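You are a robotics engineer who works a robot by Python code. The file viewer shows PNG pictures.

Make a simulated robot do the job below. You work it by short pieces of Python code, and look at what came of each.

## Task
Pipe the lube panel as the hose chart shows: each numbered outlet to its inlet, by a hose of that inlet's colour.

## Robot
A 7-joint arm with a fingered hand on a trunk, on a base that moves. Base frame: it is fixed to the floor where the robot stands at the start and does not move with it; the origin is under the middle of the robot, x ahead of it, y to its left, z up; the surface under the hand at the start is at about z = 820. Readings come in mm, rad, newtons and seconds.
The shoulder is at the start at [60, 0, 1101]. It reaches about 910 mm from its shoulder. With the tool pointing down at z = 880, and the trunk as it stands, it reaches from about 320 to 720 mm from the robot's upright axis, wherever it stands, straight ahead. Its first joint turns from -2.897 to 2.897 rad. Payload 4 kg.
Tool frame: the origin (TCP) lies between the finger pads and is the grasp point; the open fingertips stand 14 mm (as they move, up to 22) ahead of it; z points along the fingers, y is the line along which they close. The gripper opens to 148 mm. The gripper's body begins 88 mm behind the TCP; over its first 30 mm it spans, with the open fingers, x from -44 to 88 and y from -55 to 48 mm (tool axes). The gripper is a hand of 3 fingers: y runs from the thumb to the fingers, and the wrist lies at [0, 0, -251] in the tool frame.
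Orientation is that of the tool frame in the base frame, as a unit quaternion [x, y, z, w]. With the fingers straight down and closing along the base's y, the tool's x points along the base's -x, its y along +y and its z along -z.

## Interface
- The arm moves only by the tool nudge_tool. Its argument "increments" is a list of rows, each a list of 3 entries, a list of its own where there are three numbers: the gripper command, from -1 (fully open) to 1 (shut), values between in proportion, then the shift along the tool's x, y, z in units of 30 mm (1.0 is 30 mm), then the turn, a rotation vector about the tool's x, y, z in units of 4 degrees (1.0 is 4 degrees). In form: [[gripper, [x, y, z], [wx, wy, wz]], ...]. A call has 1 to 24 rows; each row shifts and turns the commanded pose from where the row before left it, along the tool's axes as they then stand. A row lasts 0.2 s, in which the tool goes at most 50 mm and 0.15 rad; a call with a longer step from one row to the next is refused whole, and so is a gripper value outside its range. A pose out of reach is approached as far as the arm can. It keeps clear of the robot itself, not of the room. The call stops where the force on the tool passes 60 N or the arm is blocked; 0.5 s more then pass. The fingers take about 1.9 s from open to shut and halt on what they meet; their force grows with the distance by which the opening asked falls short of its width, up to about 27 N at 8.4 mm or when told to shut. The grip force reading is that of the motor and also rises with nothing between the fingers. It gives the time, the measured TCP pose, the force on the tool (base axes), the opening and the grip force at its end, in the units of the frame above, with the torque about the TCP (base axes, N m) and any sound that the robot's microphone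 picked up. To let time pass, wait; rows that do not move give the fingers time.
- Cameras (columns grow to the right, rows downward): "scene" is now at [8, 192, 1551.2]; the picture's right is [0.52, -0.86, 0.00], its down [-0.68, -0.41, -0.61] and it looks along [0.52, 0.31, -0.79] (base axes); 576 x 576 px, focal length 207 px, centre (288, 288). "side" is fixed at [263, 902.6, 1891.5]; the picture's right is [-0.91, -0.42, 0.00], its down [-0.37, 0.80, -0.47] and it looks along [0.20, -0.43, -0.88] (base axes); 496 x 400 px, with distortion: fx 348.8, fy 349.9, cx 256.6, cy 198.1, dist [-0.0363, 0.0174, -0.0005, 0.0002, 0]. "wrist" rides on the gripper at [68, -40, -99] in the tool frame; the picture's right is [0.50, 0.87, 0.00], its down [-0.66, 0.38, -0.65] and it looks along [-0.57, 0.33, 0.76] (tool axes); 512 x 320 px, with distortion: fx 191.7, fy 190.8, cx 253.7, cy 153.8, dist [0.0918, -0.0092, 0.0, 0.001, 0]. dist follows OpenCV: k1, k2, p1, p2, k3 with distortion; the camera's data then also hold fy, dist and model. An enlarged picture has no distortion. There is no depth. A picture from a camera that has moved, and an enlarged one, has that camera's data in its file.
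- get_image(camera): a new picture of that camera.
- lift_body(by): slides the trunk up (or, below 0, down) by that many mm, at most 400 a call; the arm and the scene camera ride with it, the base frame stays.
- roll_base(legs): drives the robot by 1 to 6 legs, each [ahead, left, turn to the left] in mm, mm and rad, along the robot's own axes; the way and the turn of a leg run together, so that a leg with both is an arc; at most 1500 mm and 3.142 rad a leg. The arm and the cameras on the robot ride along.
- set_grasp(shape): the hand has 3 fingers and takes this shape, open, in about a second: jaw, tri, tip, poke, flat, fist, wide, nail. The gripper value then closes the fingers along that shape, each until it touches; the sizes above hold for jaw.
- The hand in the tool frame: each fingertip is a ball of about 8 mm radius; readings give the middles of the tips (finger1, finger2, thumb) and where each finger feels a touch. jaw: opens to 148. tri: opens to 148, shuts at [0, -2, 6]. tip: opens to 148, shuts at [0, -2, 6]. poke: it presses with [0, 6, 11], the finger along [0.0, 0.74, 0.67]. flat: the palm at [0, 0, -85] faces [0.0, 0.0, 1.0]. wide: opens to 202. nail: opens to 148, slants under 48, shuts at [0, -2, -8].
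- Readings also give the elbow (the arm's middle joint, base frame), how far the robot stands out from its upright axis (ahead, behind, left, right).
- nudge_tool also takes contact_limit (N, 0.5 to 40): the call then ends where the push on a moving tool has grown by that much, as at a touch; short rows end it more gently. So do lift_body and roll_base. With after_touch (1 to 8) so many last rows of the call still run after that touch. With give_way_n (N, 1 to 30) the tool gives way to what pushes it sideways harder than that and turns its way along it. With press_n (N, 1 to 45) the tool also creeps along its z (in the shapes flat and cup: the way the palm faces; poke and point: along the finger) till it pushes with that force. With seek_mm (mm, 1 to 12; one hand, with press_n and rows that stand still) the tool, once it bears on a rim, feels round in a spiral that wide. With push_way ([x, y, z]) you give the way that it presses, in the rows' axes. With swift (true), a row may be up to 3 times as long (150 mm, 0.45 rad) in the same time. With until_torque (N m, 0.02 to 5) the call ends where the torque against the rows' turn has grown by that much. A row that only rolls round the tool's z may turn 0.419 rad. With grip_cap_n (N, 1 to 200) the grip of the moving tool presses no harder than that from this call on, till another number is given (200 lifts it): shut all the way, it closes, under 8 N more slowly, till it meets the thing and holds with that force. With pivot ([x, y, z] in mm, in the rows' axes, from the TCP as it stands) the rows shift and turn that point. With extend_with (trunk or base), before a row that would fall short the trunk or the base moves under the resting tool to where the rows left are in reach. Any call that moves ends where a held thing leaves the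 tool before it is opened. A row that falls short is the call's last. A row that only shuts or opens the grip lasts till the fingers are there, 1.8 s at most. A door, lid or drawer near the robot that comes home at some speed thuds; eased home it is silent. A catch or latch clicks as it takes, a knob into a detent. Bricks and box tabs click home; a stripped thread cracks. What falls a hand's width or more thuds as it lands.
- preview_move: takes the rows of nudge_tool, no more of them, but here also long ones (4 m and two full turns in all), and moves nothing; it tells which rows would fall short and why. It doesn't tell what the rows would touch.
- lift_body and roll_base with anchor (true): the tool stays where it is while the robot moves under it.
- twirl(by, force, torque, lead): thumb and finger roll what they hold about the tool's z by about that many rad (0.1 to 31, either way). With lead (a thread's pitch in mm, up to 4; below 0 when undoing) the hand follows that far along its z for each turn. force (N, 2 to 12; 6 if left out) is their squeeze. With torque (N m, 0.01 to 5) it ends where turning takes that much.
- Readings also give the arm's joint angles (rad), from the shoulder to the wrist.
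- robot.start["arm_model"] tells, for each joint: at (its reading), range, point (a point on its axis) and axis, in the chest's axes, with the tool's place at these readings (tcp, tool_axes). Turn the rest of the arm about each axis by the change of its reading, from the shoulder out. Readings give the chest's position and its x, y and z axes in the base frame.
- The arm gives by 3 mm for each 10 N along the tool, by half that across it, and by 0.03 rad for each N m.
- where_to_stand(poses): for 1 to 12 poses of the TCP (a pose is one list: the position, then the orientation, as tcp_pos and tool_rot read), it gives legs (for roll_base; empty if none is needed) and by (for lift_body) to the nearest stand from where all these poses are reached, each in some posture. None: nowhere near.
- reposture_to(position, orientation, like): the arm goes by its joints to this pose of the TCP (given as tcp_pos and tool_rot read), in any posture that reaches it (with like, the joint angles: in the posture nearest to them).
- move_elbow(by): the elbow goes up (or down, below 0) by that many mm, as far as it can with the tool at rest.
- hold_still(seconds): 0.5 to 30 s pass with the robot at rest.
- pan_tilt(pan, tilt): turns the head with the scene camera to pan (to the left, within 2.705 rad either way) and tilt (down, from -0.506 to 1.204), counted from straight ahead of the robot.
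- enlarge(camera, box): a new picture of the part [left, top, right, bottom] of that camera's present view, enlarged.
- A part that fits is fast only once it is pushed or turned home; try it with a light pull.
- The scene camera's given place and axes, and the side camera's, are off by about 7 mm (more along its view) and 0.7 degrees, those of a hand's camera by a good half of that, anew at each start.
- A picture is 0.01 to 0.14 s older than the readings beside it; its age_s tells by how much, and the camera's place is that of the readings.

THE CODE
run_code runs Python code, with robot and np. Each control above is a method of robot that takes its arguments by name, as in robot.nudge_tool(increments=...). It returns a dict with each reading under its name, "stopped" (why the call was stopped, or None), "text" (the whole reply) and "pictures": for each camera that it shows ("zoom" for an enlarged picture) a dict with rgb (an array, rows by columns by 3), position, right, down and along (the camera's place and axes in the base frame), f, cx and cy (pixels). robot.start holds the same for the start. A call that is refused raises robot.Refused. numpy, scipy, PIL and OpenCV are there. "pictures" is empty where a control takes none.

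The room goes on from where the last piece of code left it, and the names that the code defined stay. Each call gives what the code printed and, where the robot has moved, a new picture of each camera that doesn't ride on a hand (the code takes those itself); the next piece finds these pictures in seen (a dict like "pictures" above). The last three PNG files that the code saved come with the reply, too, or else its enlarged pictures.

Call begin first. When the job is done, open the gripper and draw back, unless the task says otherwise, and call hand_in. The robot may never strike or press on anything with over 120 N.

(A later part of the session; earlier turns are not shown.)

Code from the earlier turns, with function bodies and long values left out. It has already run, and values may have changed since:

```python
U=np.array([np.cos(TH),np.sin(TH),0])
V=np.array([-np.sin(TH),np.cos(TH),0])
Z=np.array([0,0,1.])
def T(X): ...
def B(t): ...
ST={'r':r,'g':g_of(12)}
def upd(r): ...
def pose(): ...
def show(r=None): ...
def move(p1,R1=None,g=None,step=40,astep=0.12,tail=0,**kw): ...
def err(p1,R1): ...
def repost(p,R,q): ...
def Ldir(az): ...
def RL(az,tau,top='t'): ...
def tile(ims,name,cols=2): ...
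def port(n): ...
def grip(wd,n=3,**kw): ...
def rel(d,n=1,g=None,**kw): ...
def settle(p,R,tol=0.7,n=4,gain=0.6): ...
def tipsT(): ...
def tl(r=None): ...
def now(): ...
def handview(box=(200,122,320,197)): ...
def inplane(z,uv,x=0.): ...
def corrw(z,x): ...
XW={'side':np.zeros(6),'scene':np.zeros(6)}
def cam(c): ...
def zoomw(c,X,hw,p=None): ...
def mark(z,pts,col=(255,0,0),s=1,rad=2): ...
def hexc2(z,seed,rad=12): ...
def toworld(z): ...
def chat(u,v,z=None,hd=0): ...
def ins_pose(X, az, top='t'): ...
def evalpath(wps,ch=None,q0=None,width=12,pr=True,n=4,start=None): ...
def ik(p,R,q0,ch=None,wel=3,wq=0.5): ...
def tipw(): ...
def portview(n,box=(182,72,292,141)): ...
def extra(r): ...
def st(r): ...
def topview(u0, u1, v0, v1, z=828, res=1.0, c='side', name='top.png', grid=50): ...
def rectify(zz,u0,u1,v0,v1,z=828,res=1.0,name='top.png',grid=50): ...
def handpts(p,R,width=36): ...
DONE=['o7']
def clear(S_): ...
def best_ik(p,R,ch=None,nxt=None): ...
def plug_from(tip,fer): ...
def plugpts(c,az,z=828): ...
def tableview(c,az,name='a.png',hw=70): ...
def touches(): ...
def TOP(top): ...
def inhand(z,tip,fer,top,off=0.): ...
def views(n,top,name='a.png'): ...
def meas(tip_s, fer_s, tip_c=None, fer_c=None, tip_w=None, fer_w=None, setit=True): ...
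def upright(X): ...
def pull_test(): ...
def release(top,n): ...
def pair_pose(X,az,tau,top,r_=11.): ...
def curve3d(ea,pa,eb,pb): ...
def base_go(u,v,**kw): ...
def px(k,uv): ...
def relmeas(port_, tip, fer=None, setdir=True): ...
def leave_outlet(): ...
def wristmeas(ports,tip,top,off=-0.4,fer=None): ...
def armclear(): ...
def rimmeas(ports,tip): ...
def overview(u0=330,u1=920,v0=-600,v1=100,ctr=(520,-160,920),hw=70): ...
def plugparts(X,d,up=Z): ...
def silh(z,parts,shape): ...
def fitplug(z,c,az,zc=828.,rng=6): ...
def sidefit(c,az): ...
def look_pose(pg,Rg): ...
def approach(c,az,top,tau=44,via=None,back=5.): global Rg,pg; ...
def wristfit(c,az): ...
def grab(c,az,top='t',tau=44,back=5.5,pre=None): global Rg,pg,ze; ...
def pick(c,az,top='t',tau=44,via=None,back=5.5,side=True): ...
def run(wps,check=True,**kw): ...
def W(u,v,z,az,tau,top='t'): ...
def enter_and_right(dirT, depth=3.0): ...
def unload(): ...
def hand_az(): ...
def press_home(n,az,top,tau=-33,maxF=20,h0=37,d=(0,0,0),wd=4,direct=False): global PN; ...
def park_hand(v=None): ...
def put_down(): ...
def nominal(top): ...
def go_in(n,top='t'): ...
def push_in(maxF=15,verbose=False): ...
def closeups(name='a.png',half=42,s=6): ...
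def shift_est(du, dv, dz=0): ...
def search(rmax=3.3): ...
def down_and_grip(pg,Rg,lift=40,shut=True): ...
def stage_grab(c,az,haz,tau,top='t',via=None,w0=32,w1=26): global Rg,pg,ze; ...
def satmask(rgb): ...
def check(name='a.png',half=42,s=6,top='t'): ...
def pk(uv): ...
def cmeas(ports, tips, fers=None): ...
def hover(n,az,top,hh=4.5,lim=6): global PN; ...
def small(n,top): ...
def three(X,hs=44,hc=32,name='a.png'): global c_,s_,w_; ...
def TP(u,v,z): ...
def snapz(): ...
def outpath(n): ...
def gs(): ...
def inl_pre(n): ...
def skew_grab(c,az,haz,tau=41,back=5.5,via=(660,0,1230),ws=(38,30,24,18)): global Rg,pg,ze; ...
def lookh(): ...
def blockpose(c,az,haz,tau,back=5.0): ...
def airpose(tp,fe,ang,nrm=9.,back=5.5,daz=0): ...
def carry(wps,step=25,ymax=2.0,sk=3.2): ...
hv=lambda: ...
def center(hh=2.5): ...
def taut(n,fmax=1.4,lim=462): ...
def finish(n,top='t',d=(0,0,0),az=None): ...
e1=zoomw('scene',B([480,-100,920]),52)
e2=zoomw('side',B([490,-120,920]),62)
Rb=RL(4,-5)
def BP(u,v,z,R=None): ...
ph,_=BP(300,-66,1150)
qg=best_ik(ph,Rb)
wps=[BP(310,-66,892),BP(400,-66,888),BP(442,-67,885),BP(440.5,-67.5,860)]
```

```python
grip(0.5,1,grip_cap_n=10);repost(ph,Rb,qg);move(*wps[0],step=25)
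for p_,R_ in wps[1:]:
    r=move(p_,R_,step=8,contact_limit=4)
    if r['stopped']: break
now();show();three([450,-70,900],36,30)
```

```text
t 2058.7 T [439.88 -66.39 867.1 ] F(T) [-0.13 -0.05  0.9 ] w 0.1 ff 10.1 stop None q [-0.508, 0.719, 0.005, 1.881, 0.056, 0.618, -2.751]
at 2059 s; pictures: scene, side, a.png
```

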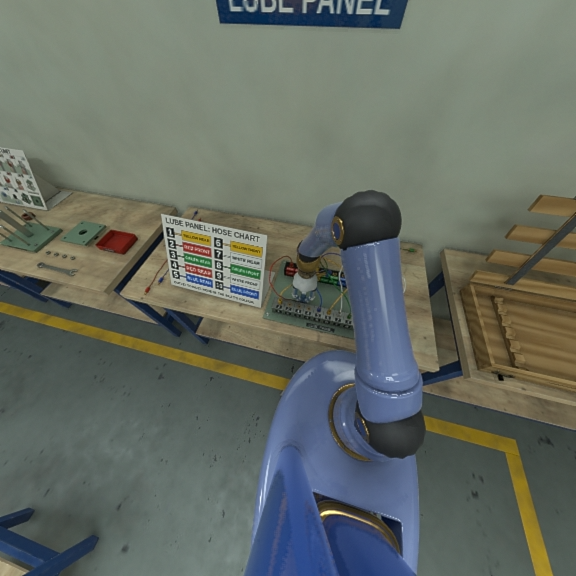

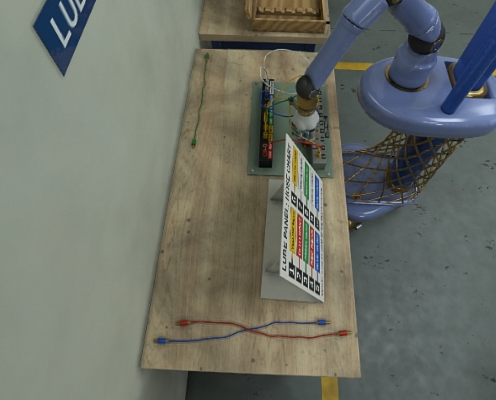

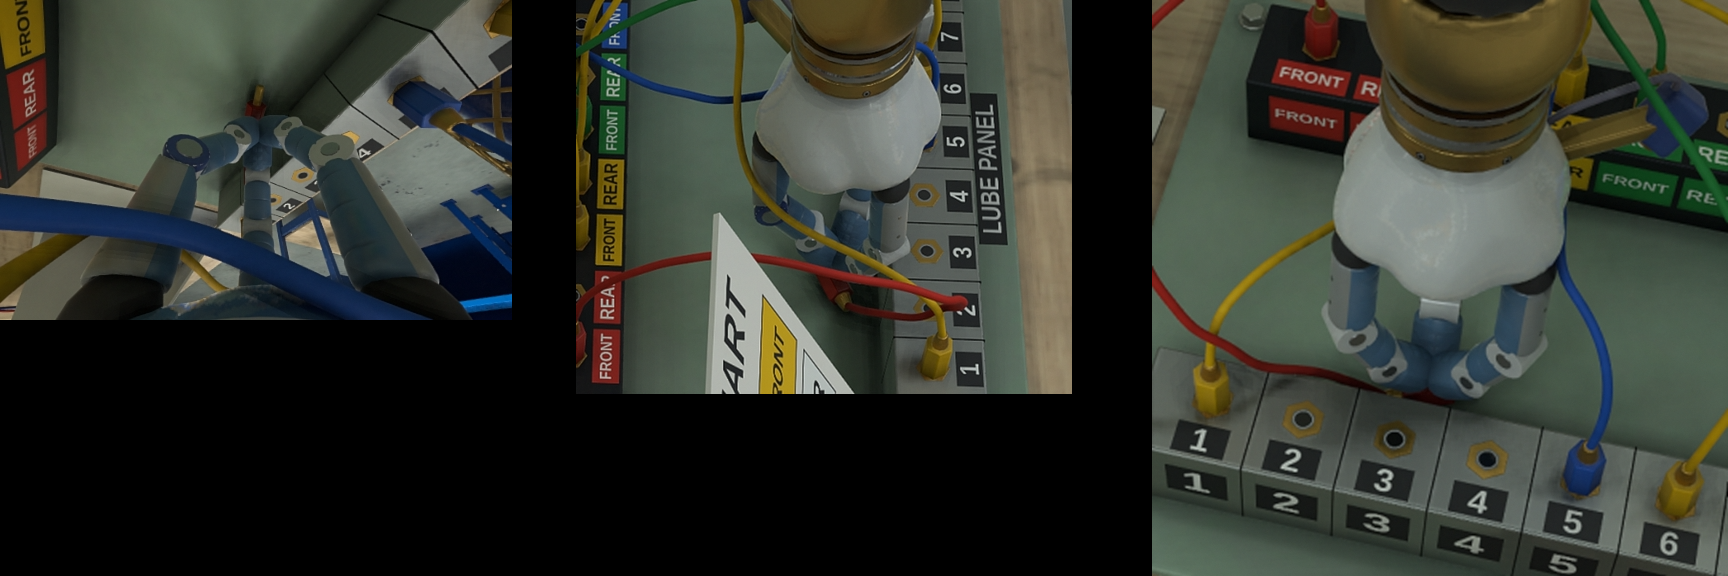

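```python
r=move(*BP(440.5,-67.5,843),step=2,contact_limit=1.8);print(T(r['ft_force']),tipsT());tl()
zt=tipsT()[:,2].mean()
for i in range(8):
    F=T(ST['r']['ft_force']);dz=np.clip((F[2]-1.8)*0.25,-.6,.8)
    r=rel(U*5+V*0.8+Z*dz,1);print(T(r['ft_force']),'%.1f'%tipsT()[:,2].mean(),end='; ')
rel(Z*22,2);now();z=toworld(handview((172,60,352,173)));s_=zoomw('side',B([470,-62,835]),16);c_=zoomw('scene',B([470,-62,835]),16);tile([z,s_['rgb'],c_['rgb'][100:480]],'a.png',3)
```

```text
STOP stopped in row 8: the force on the tool changed by as much as was asked; the commanded pose now lies on the row's line, as far along as the tool got
[-0.81 -0.64  1.8 ] [[436.52 -73.3  848.74]
 [436.92 -62.84 849.24]
 [445.79 -67.62 847.82]]
  tips [[4.5, 4.9, 6.8], [-5.9, 3.8, 6.2], [-0.5, -4.8, 6.9]] touch None []
[ 0.13  0.05 -0.2 ] 850.3; [-0.7  0.4 -0.3] 847.6; [-0.46  0.73  0.2 ] 846.7; [-0.39 -0.16 -0.4 ] 845.8; [ 0.07 -0.35  0.3 ] 846.0; [-0.25  0.43 -0.2 ] 845.3; [0.18 0.68 0.2 ] 844.8; [-0.72  0.62 -0.5 ] 844.4;
at 2071 s; pictures: scene, side, a.png
```

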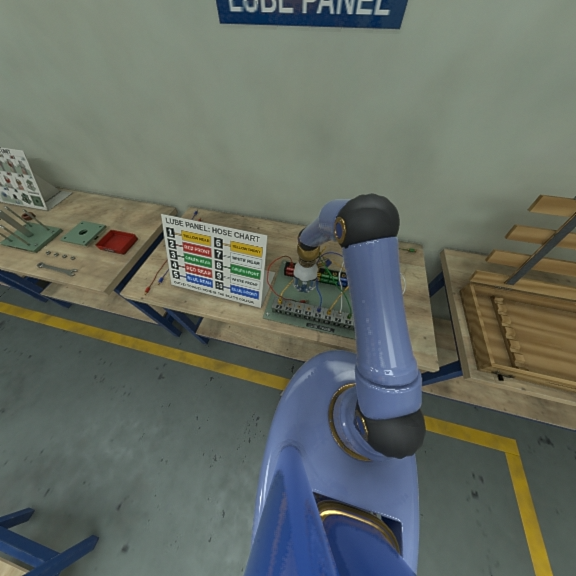

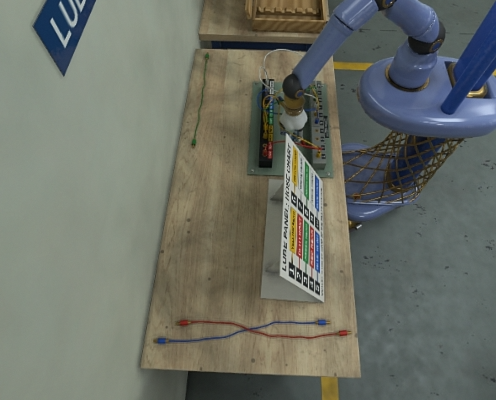

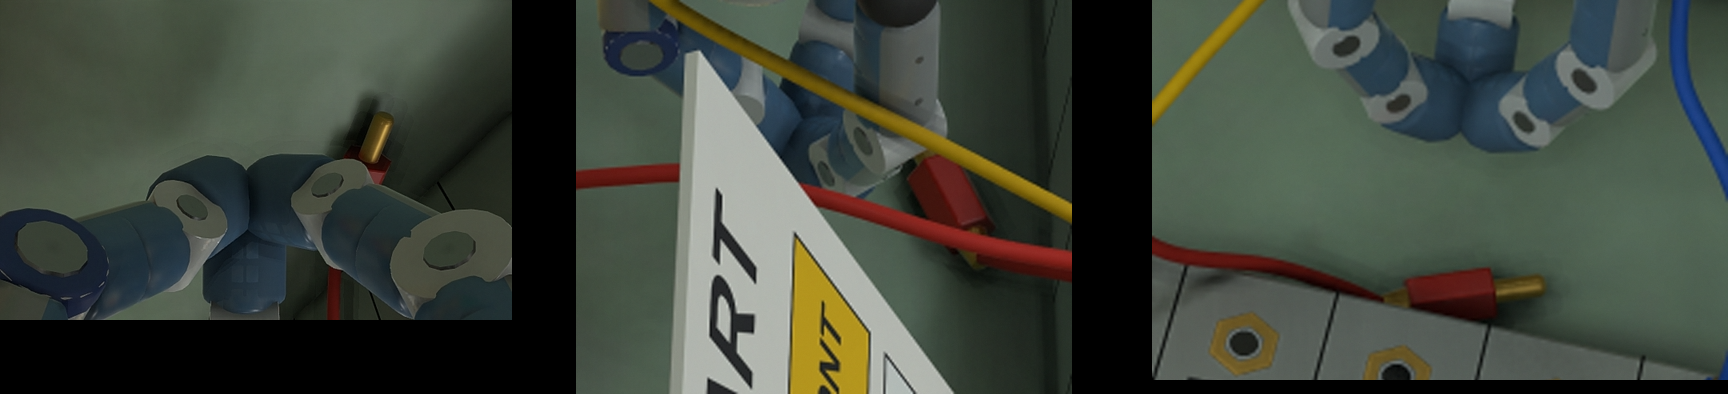

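```python
move(*BP(440,-67.5,858),step=8);print(settle(*BP(439.5,-67.5,853),tol=.7))
for i in range(10):
    r=rel(-Z*1.2,1);F=T(r['ft_force'])
    if F[2]>3.8: break
print(F,tipsT()[:,2]);tl()
for i in range(8):
    F=T(ST['r']['ft_force']);dz=np.clip((F[2]-3.5)*0.3,-.8,.8)
    r=rel(U*5+V*0.8+Z*dz,1);print(T(r['ft_force']),'%.1f'%tipsT()[:,2].mean(),end='; ')
rel(Z*22,2);now();z=toworld(handview((172,60,352,173)));s_=zoomw('side',B([470,-62,835]),16);c_=zoomw('scene',B([470,-62,835]),16);tile([z,s_['rgb'],c_['rgb'][100:480]],'a.png',3)
```

```text
(array([-0.4, -0.3, -0.1]), np.float64(0.5))
[ 0.38 -0.91  3.9 ] [847.72 849.28 847.82]
  tips [[5.0, 5.1, 7.8], [-5.9, 3.8, 6.2], [-0.5, -4.8, 6.9]] touch None []
[-1.06 -0.21  3.4 ] 849.3; [0.26 0.11 4.6 ] 848.2; [-0.11 -0.28 -0.2 ] 847.1; [-0.33  0.25 -0.5 ] 846.1; [-0.67 -0.05 -0.3 ] 845.1; [ 0.39  1.46 -0.6 ] 844.9; [-0.52  0.32 -0.3 ] 844.6; [0.12 0.82 0.1 ] 841.8;
at 2083 s; pictures: scene, side, a.png
```

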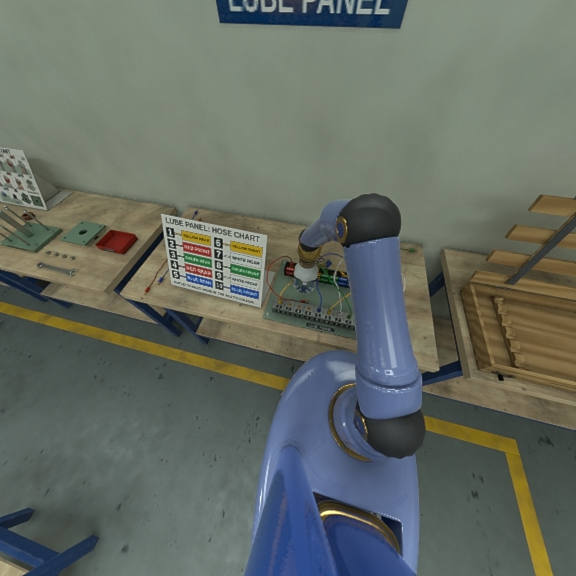

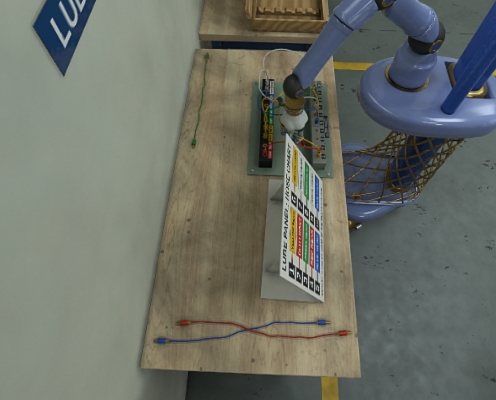

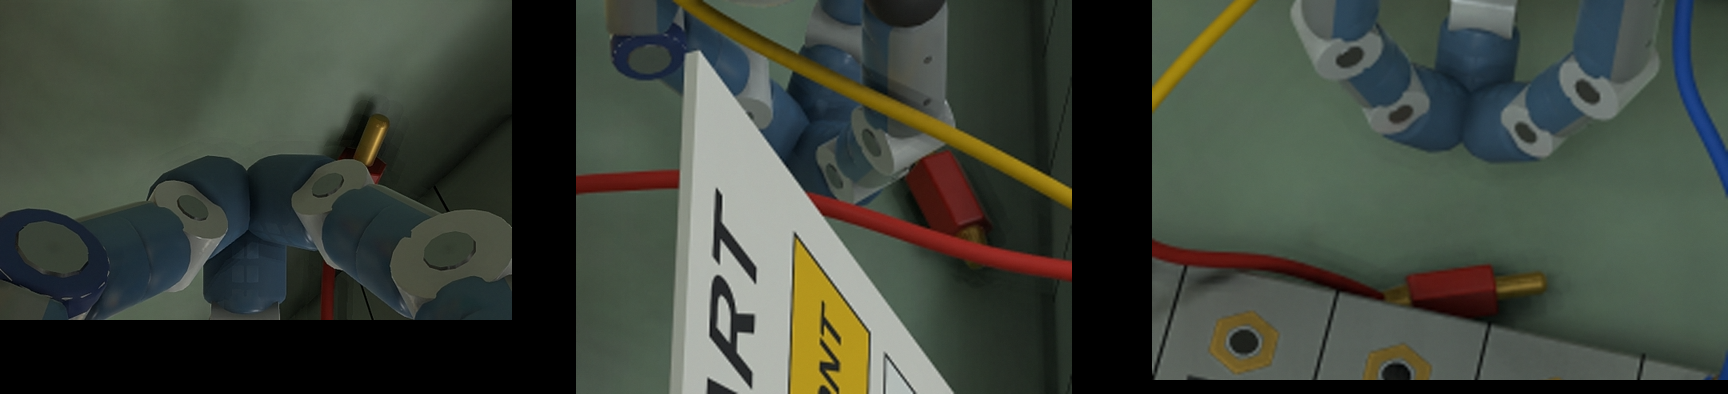

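```python
def rake_pose(c,az,haz,tau,w,lat,hgt):
    rt=8+w/2;R=RL(haz,tau);n=Ldir(az+90)
    return B([c[0],c[1],827.5+hgt])-n*lat-R@np.array([0,rt/2,6.]),R
for haz,tau,w,lat,hgt in[(22,-15,18,11,15),(12,-15,18,11,15),(12,-22,18,11,17),(12,-20,14,10,17),(15,-25,16,11,18),(15,-12,14,10,16)]:
    p_,R_=rake_pose((440.5,-67.5),-68,haz,tau,w,lat,hgt);cl=clear(handpts(p_,R_,w));H=handpts(p_,R_,w)
    print(haz,tau,w,lat,hgt,{k:round(x,1) for k,x in cl.items() if x<25},[T(H[k,:3]).round().tolist() for k in(0,9,18)])
```

```text
22 -15 18 11 15 {'table': 6.9, 'oblock': -5.8, 'plate': 0.4} [[436.0, -85.0, 842.0], [425.0, -58.0, 842.0], [453.0, -62.0, 836.0]]
12 -15 18 11 15 {'table': 6.9, 'oblock': -2.5, 'plate': 0.4} [[433.0, -86.0, 842.0], [427.0, -57.0, 842.0], [454.0, -66.0, 836.0]]
12 -22 18 11 17 {'table': 5.9, 'oblock': 0.8, 'plate': -0.6} [[433.0, -86.0, 844.0], [427.0, -57.0, 844.0], [453.0, -67.0, 835.0]]
12 -20 14 10 17 {'table': 7.8, 'oblock': 1.4, 'plate': 1.3} [[434.0, -84.0, 844.0], [429.0, -59.0, 844.0], [452.0, -67.0, 837.0]]
15 -25 16 11 18 {'table': 6.4, 'oblock': 0.6, 'plate': -0.1} [[434.0, -85.0, 846.0], [427.0, -58.0, 846.0], [451.0, -66.0, 835.0]]
15 -12 14 10 16 {'table': 9.8, 'oblock': -3.1, 'plate': 3.3} [[435.0, -84.0, 844.0], [428.0, -59.0, 844.0], [452.0, -66.0, 839.0]]
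at 2083 s; pictures: none, as the robot has not moved
```

```python
p_,R_=rake_pose((440.5,-67.5),-68,12,-21,15,11.5,16)
grip(15,2);evalpath([(p_+Z*16+U*6,R_),(p_,R_)],width=15)
move(p_+Z*18+U*14,R_,step=6,astep=.05);print(settle(p_+Z*9+U*2,R_,tol=.7))
for i in range(9):
    r=rel(-Z*1.2-U*.25,1);F=T(r['ft_force'])
    if np.linalg.norm(F)>2.6: break
print(i,F,tipsT());tl();ims=[handview((182,90,332,184))]
for i in range(8):
    r=rel(U*5+V*0.8,1);print(T(r['ft_force']),end='; ')
    if np.linalg.norm(r['ft_force'])>7: break
ims.append(handview((182,90,332,184)));now();tile(ims+[zoomw('scene',B([470,-62,835]),16)['rgb'][130:450]],'a.png',3)
```

```text
[445. -70. 862.] [-0.43  0.9   0.05  1.57  0.06  1.03 -2.92] m 0.08 e 0.2 {'h_oblock': 8}
[439. -70. 846.] [-0.44  0.92  0.05  1.58  0.06  0.99 -2.92] m 0.08 e 0.2 {'h_oblock': 0, 'h_plate': 0, 'h_table': 6}
(array([ 1.3, -1. ,  0.2]), np.float64(0.1))
8 [ 2.78 -0.61  3.9 ] [[433.55 -83.33 843.13]
 [427.36 -57.96 843.02]
 [450.67 -66.92 835.09]]
  tips [[12.5, 7.1, 6.0], [-13.6, 7.8, 6.4], [0.0, -14.6, 6.3]] touch [None, [-11.7, 3.6, 12.1], [-0.5, -12.0, 10.8]] []
[-0.78  0.21  2.9 ]; [-0.25  0.43  1.8 ]; [-1.8  1.4  3.6]; [-1.05 -0.43  3.3 ]; [-1.14 -0.39  1.7 ]; [-2.21 -1.14  3.7 ]; [-0.82 -0.42  4.1 ]; [-1.21 -0.58  3.8 ];
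at 2101 s; pictures: scene, side, a.png
```

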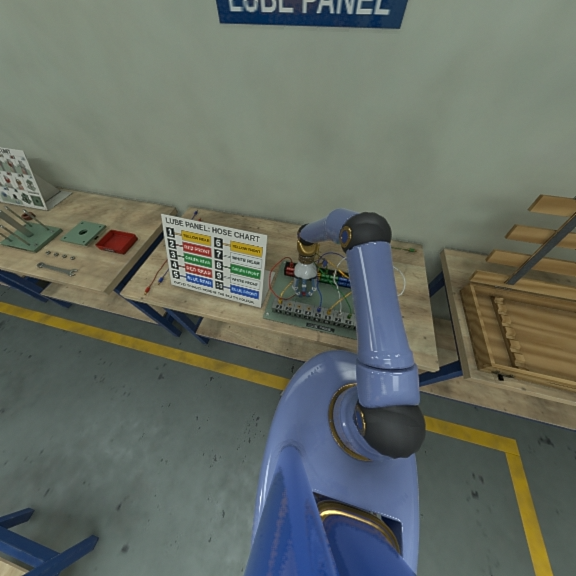

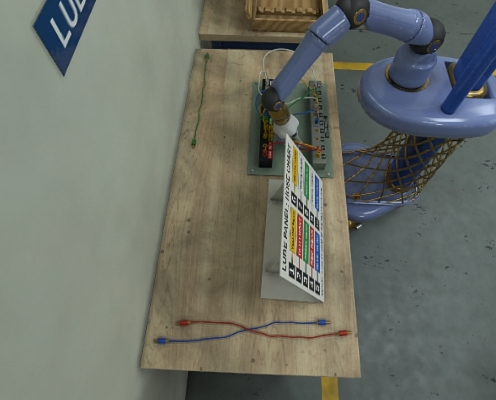

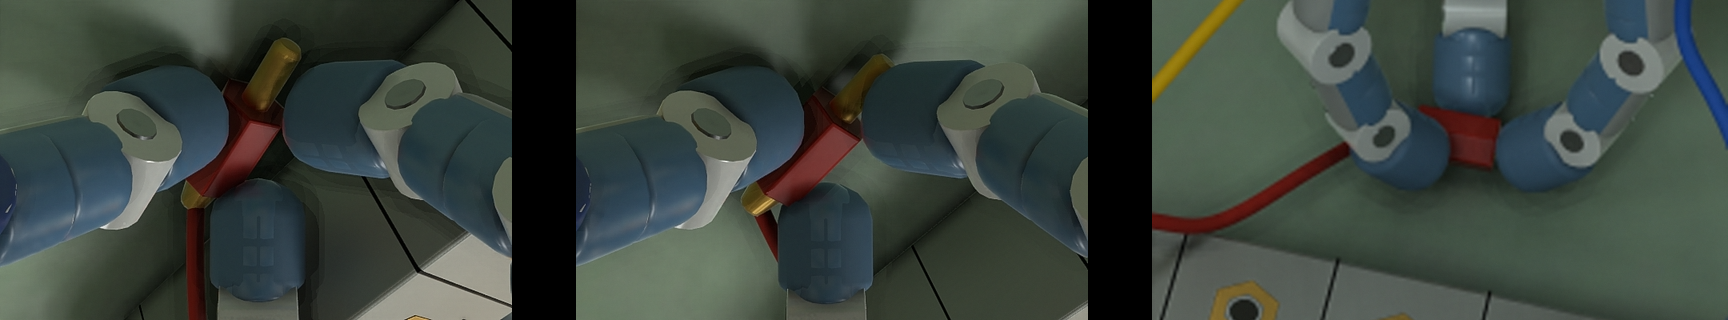

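```python
tt=tipsT();print(tt);L=T(Ldir(10))[:2];cc=tt[2,:2]-12*L;print(cc)
rel(Z*2,1);grip(22,2)
Rg=RL(10,0);pg=B([*(cc-4.5*L),827.5+8.5+6])
move(pg+Z*3,Rg,step=3,astep=.04);print(settle(pg+Z*2.5,Rg,tol=.8))
for i in range(6):
    r=rel(-Z*1.,1);F=T(r['ft_force'])
    if F[2]>2.0: break
print(F,tipsT());ims=[handview((182,90,332,184))]
grip(None,3,grip_cap_n=15);grip(None,3);rel(Z*6,2);r=rel(Z*10,2);print(gs(),r['finger_force']);tl();ims.append(handview((182,90,332,184)))
tile(ims+[zoomw('scene',B([470,-62,845]),16)['rgb'][130:450]],'a.png',3)
```

```text
[[472.51 -77.75 843.71]
 [466.18 -51.8  842.85]
 [490.55 -60.89 834.96]]
[478.74 -62.98]
(array([ 0.1, -0.6,  0.1]), np.float64(0.2))
[-0.45 -0.03  2.7 ] [[468.45 -81.18 836.35]
 [464.22 -48.01 835.96]
 [494.98 -60.04 836.38]]
w 10.9 thumb [  0.1 -13.7   5.3] skew -0.5 15.0
  tips [[6.0, 6.7, 3.4], [-5.7, 7.2, 4.1], [0.1, -13.7, 5.3]] touch [[3.2, 2.6, 5.7], [-4.2, 4.1, 9.2], [-0.9, -8.7, 8.1]] []
at 2113 s; pictures: scene, side, a.png
```

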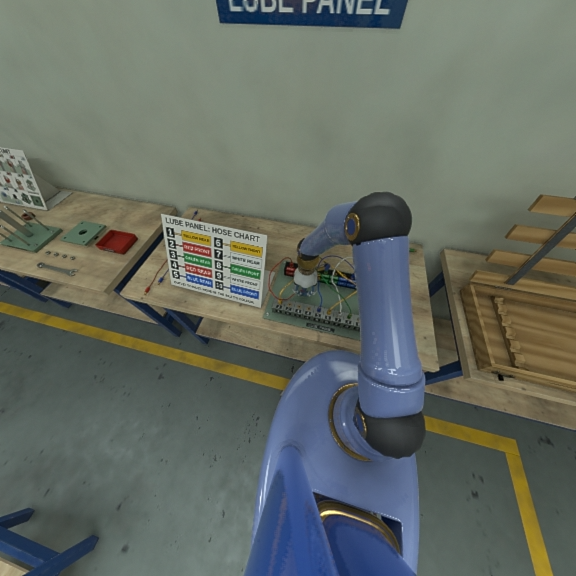

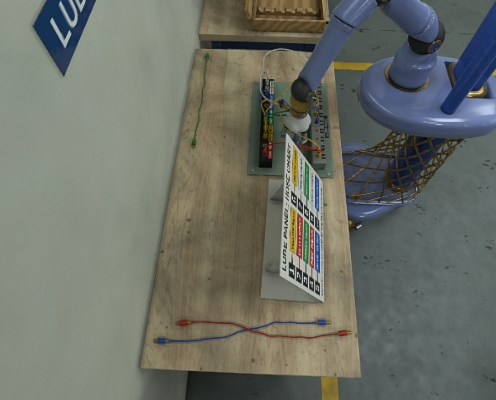

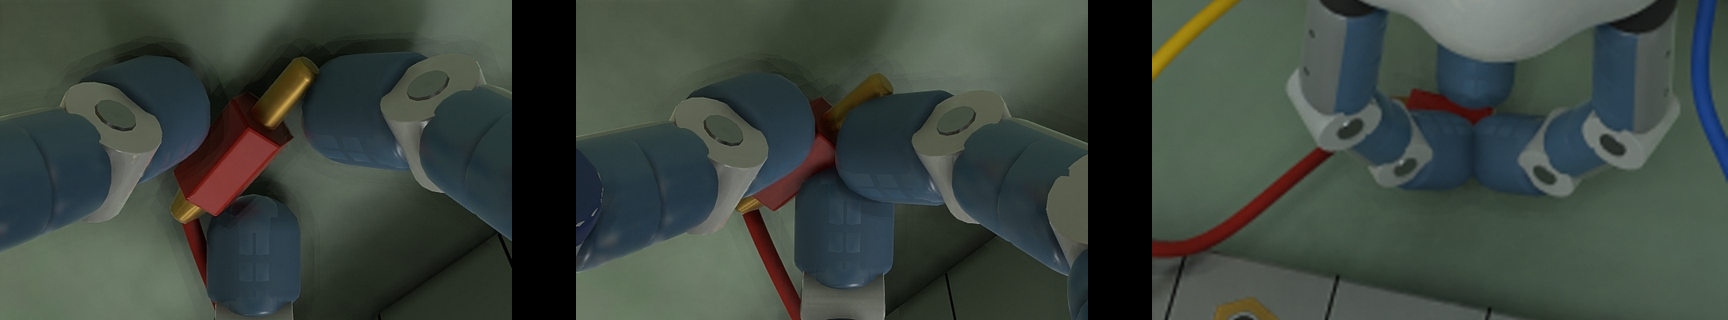

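```python
def carry3(wps,step=20):
    q,m,e=evalpath(wps,pr=False,width=0)
    if e>3: evalpath(wps,width=0);raise RuntimeError('path out of reach')
    for p_,R_ in wps:
        r=move(p_,R_,step=step,astep=.1);e_=err(p_,R_);print(T(pose()[0]).round(),T(r['ft_force']),'w',r['grip_width'])
        if r['stopped'] or np.linalg.norm(e_[0])>12 or np.linalg.norm(r['ft_force'])>3.5: raise RuntimeError('off path')
carry3([W(470,-62,900,6,0),W(400,-62,902,-5,0),W(330,-55,915,-25,0),W(305,-40,960,-50,0)],step=12);now()
three([420,-20,930],46,36)
```

```text
[469. -61. 900.] [-0.15  0.17 -0.3 ] w 9.8
[399. -64. 902.] [ 0.24 -0.21 -0.4 ] w 9.7
[332. -48. 908.] [ 27.27  -7.07 -22.1 ] w 9.7
Traceback (most recent call last):
  File "code227", line 7, in <module>
    carry3([W(470,-62,900,6,0),W(400,-62,902,-5,0),W(330,-55,915,-25,0),W(305,-40,960,-50,0)],step=12);now()
    ~~~~~~^^^^^^^^^^^^^^^^^^^^^^^^^^^^^^^^^^^^^^^^^^^^^^^^^^^^^^^^^^^^^^^^^^^^^^^^^^^^^^^^^^^^^^^^^^^^
  File "code227", line 6, in carry3
    if r['stopped'] or np.linalg.norm(e_[0])>12 or np.linalg.norm(r['ft_force'])>3.5: raise RuntimeError('off path')
                                                                                      ^^^^^^^^^^^^^^^^^^^^^^^^^^^^^^
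RuntimeError: off path
at 2118 s; pictures: scene, side
```

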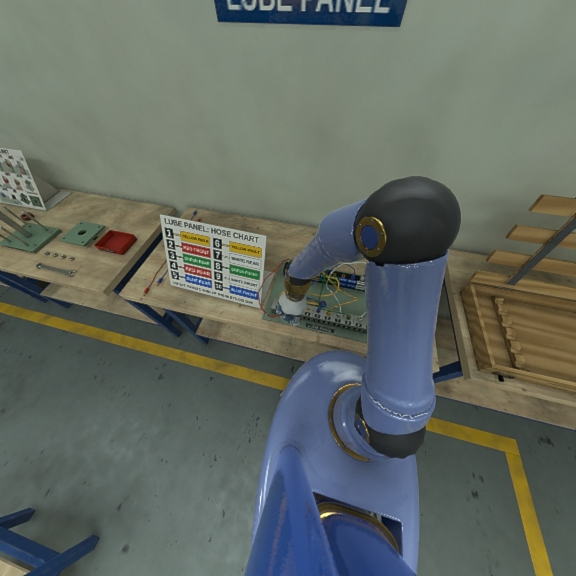

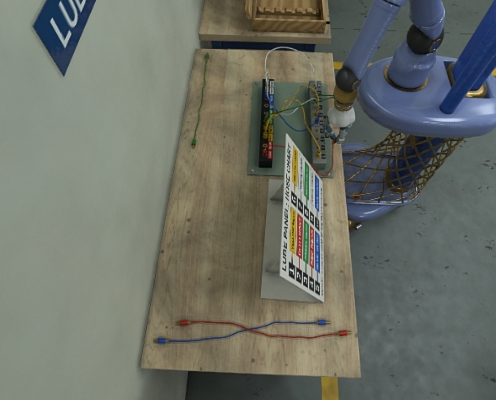

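```python
import inspect
r=now();print(T(pose()[0]).round(1),T(r['ft_force']).round(1),r['ft_torque'] if 'ft_torque' in r else r.keys(),gs())
p0,R0=pose();pt,Rt=W(400,-62,902,-5,0)
from scipy.spatial.transform import Rotation as Rot
for s in [0.2,0.4,0.6]:
    R_=Rot.from_rotvec(Rot.from_matrix(Rt@R0.T).as_rotvec()*s).as_matrix()@R0
    r=move(p0+(pt-p0)*s,R_,step=10,astep=.04)
    print(s,T(pose()[0]).round(1),T(r['ft_force']).round(1),gs(),r['stopped'])
    if np.linalg.norm(r['ft_force'])>38: break
three([400,-100,950],120,90)
```

```text
[324.5 -34.3 904.8] [ 41.2 -19.5 -32.3] dict_keys(['stopped', 'text', 'time', 'tcp_pos', 'tool_rot', 'ft_force', 'mean force', 'moment', 'grip_width', 'finger_force', 'shape', 'fingertips', 'touch', 'joint angles', 'elbow', 'trunk travel left (down, up)', 'robot x, y, heading', 'stands out', 'chest position', 'chest axes', 'head pan, tilt', 'pictures']) w 9.7 thumb [ -0.4 -11.7   5.1] skew -0.3
0.2 [342.2 -51.9 912.2] [ 4.4 -4.8 -3.4] w 9.7 thumb [ -0.4 -11.7   5.1] skew -0.3 None
0.4 [357.6 -53.5 906.1] [-0.  -1.1 -1.1] w 9.7 thumb [ -0.4 -11.7   5.1] skew -0.3 None
0.6 [371.7 -51.7 903.3] [-0.2  0.6  0. ] w 9.7 thumb [ -0.4 -11.7   5.1] skew -0.3 None
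at 2121 s; pictures: scene, side, a.png
```

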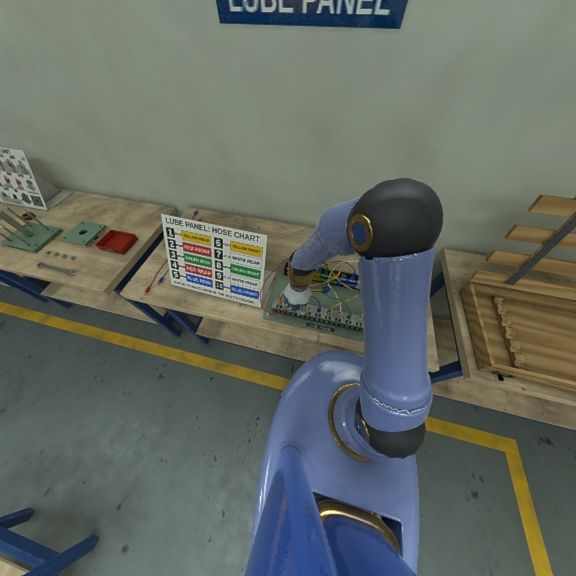

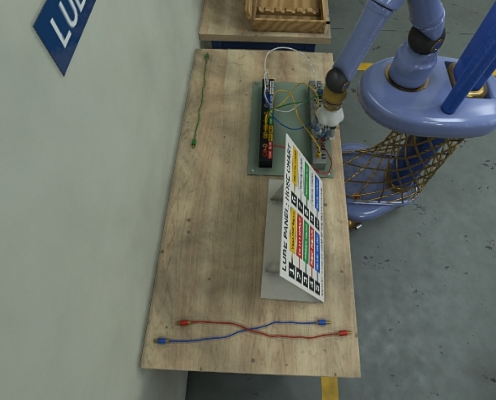

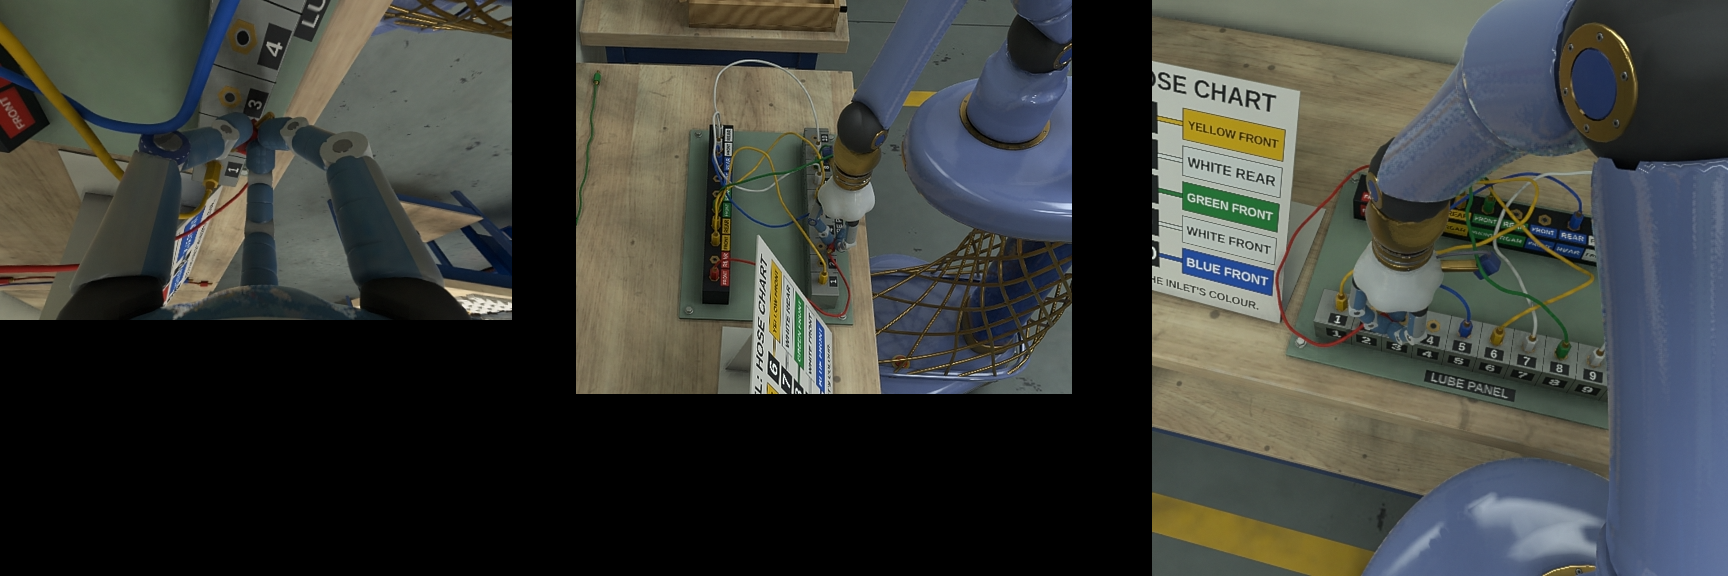

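```python
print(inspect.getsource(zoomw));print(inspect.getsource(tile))
p,R=pose();cam=T(p+R@np.array([68,-40,-99.]));print(cam)
s_=zoomw('side',B(cam+[20,0,-40]),42);c_=zoomw('scene',B(cam+[20,0,-40]),36);tile([s_['rgb'],c_['rgb']],'a.png',2)
```

```text
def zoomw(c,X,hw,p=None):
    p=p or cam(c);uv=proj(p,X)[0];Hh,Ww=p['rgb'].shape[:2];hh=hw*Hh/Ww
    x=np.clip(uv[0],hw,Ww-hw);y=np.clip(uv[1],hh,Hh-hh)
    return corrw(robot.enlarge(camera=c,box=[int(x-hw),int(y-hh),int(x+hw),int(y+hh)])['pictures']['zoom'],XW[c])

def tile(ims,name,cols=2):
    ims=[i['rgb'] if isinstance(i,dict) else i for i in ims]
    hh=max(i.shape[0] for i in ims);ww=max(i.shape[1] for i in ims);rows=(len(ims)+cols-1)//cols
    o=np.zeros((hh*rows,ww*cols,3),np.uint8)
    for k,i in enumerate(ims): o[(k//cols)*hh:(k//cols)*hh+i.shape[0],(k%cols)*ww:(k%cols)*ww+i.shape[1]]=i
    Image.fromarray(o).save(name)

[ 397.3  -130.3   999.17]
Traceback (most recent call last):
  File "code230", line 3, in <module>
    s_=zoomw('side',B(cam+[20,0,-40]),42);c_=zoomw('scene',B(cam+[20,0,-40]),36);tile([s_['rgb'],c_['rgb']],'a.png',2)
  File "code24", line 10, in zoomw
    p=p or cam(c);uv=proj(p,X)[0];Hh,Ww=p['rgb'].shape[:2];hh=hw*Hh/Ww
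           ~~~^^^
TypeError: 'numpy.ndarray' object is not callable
at 2121 s; pictures: none, as the robot has not moved
```

```python
def cam(c): return corrw(robot.get_image(camera=c)['pictures'][c],XW[c])
def camT():
    p,R=pose();return T(p+R@np.array([68,-40,-99.]))
def lookcam(hs=42,hc=36):
    global s_,c_
    X_=B(camT()+[20,0,-40]);s_=zoomw('side',X_,hs);c_=zoomw('scene',X_,hc);tile([s_['rgb'],c_['rgb']],'a.png',2)
lookcam()
```

```text
at 2121 s; pictures: a.png
```

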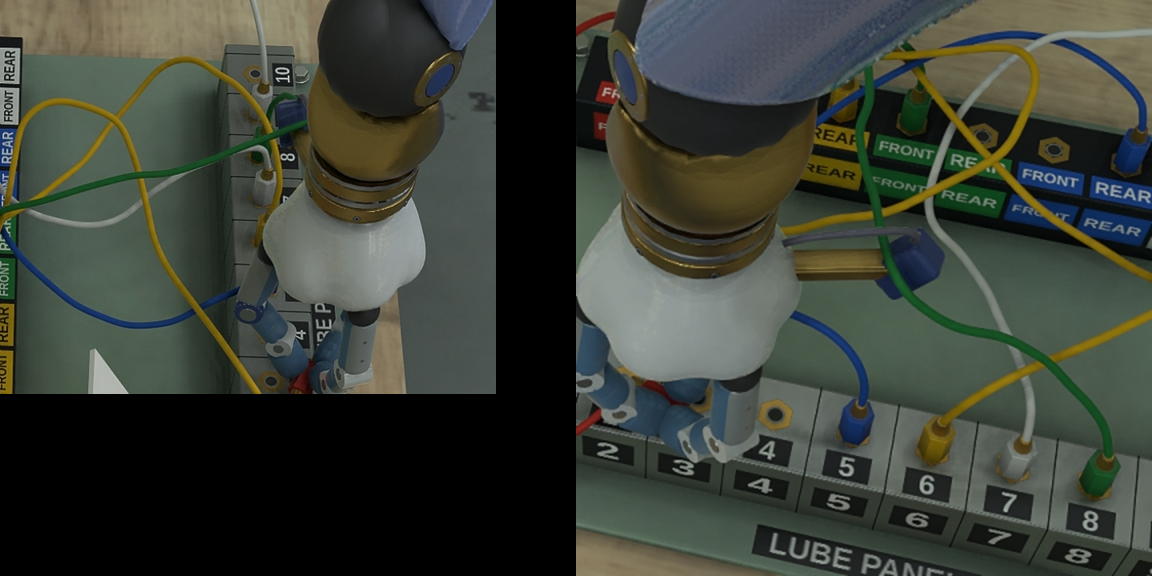

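```python
def creep(wps,fmax=3.0,step=10,astep=.05,pr=True,ymax=2.0,sk=3.2):
    # short, force-checked pieces
    for p_,R_ in wps:
        p0,R0=pose();rv=Rot.from_matrix(R_@R0.T).as_rotvec()
        n=int(max(1,np.ceil(np.linalg.norm(p_-p0)/(2*step)),np.ceil(np.linalg.norm(rv)/(2*astep))))
        for k in range(1,n+1):
            r=move(p0+(p_-p0)*k/n,Rot.from_rotvec(rv*k/n).as_matrix()@R0,step=step,astep=astep)
            f=np.linalg.norm(r['ft_force']);t=np.array(r['fingertips'])
            if r['stopped'] or f>fmax or t[2,1]>ymax or abs(t[0,1]-t[1,1])>sk:
                print('HALT',T(pose()[0]).round(),T(r['ft_force']).round(1),gs(),r['stopped']);return False
        if pr: print(T(pose()[0]).round(),T(r['ft_force']).round(1),gs())
    return True
creep([W(400,-62,902,-5,0),W(435,-62,895,0,0)]);print(camT());lookcam()
```

```text
[400. -63. 902.] [-0.   0.2  0.7] w 9.7 thumb [ -0.4 -11.7   5.1] skew -0.3
[433. -63. 894.] [ 0.4  0.  -0.4] w 9.7 thumb [ -0.4 -11.7   5.1] skew -0.6
[ 472.98 -130.88  993.17]
at 2125 s; pictures: scene, side, a.png
```

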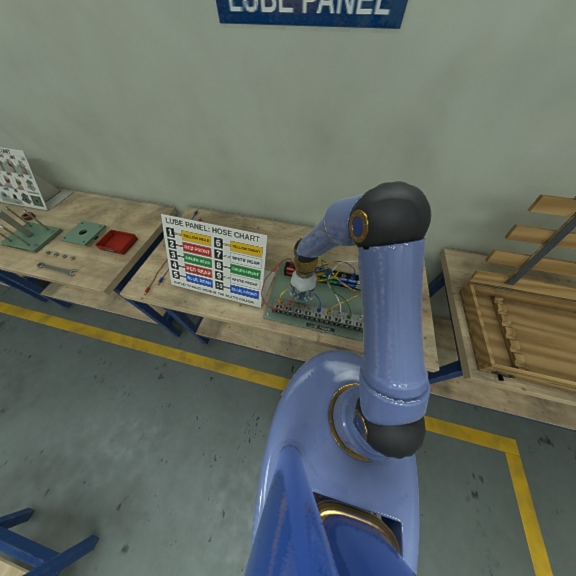

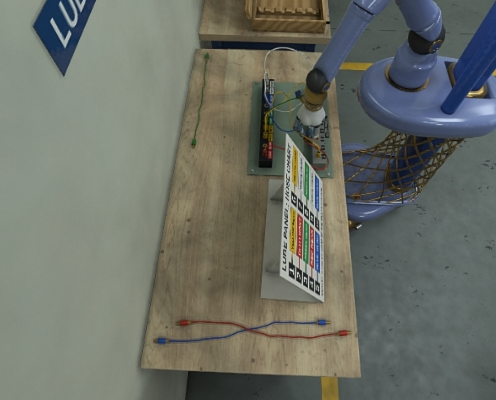

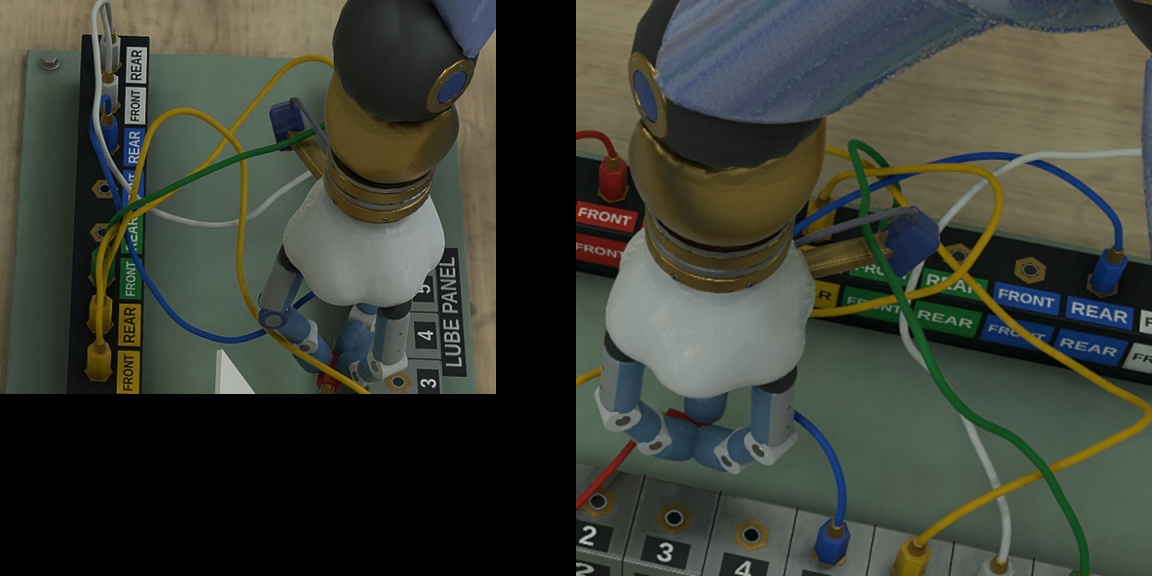

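```python
creep([W(445,-62,866,0,0)]);print(camT());lookcam(46,40)
```

```text
[445. -61. 867.] [ 0.5  1.1 -0.2] w 9.7 thumb [ -0.4 -11.7   5.1] skew -0.6
[ 486.   -128.93  965.32]
at 2127 s; pictures: scene, side, a.png
```

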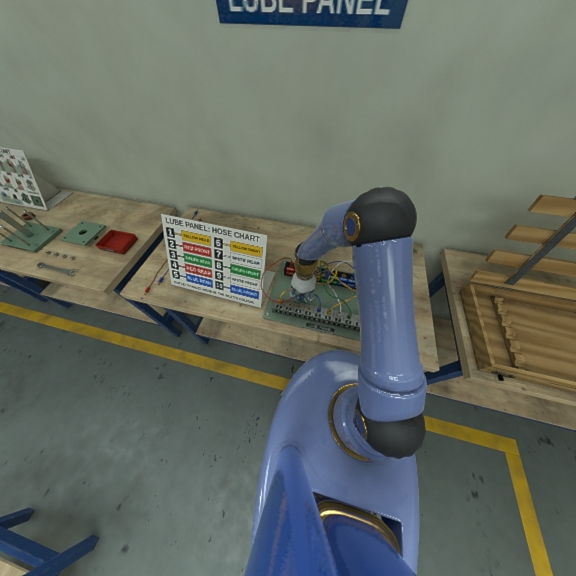

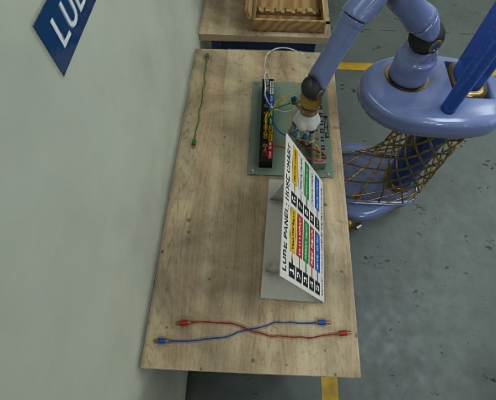

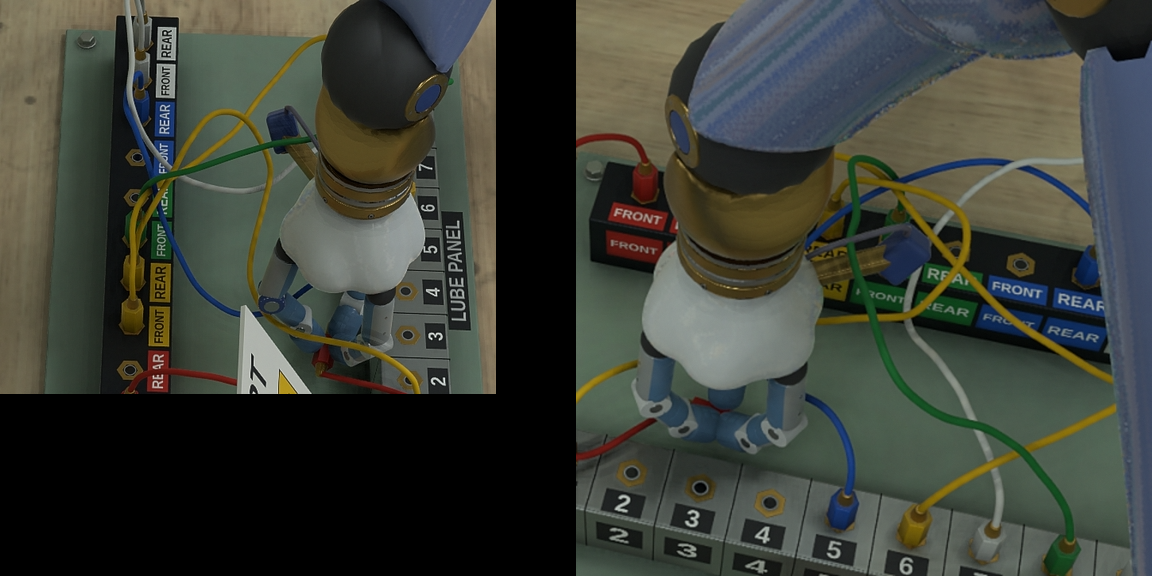

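```python
ok=creep([W(440,-42,870,10,0),W(430,-36,880,20,0)]);print(camT());lookcam(46,40)
```

```text
[440. -41. 870.] [ 0.3 -0.   0.3] w 9.7 thumb [ -0.4 -11.7   5.1] skew -0.6
[430. -35. 881.] [-0.9  0.2 -0.5] w 9.7 thumb [ -0.4 -11.7   5.1] skew -0.6
[491.01 -85.81 979.49]
at 2130 s; pictures: scene, side, a.png
```

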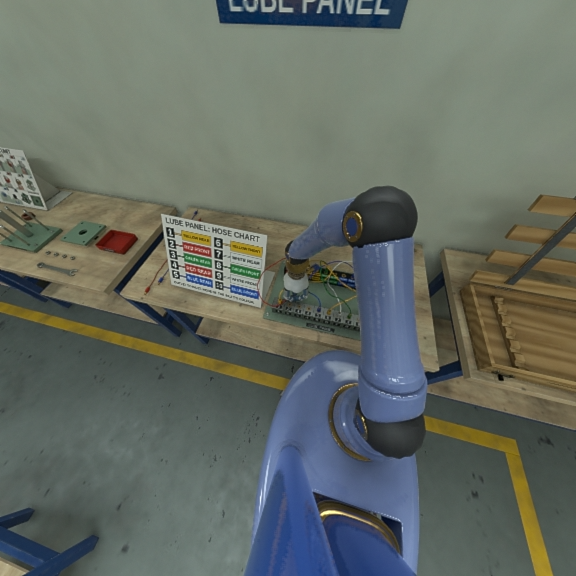

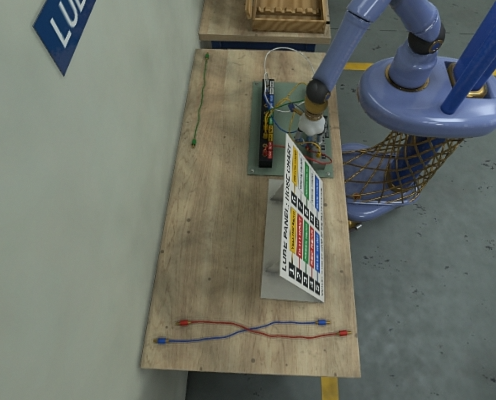

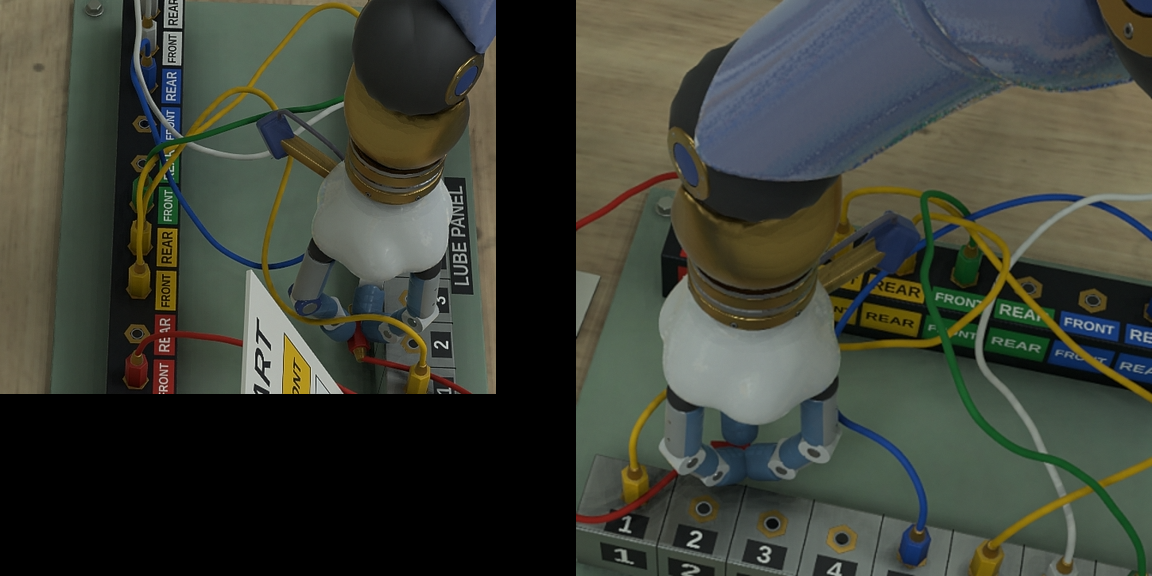

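```python
ok=creep([W(425,-50,896,33,0),W(390,-58,908,35,0),W(335,-55,915,35,0)]);print(camT());three([400,-80,940],70,55)
```

```text
[424. -51. 895.] [0.2 0.3 0. ] w 9.7 thumb [ -0.4 -11.7   5.1] skew -0.6
[390. -58. 907.] [0.4 0.1 1. ] w 9.7 thumb [ -0.4 -11.7   5.1] skew -0.6
[334. -56. 915.] [-0.4  0.2 -0.3] w 9.7 thumb [ -0.4 -11.7   5.1] skew -0.6
[ 406.48  -88.21 1013.61]
at 2137 s; pictures: scene, side, a.png
```

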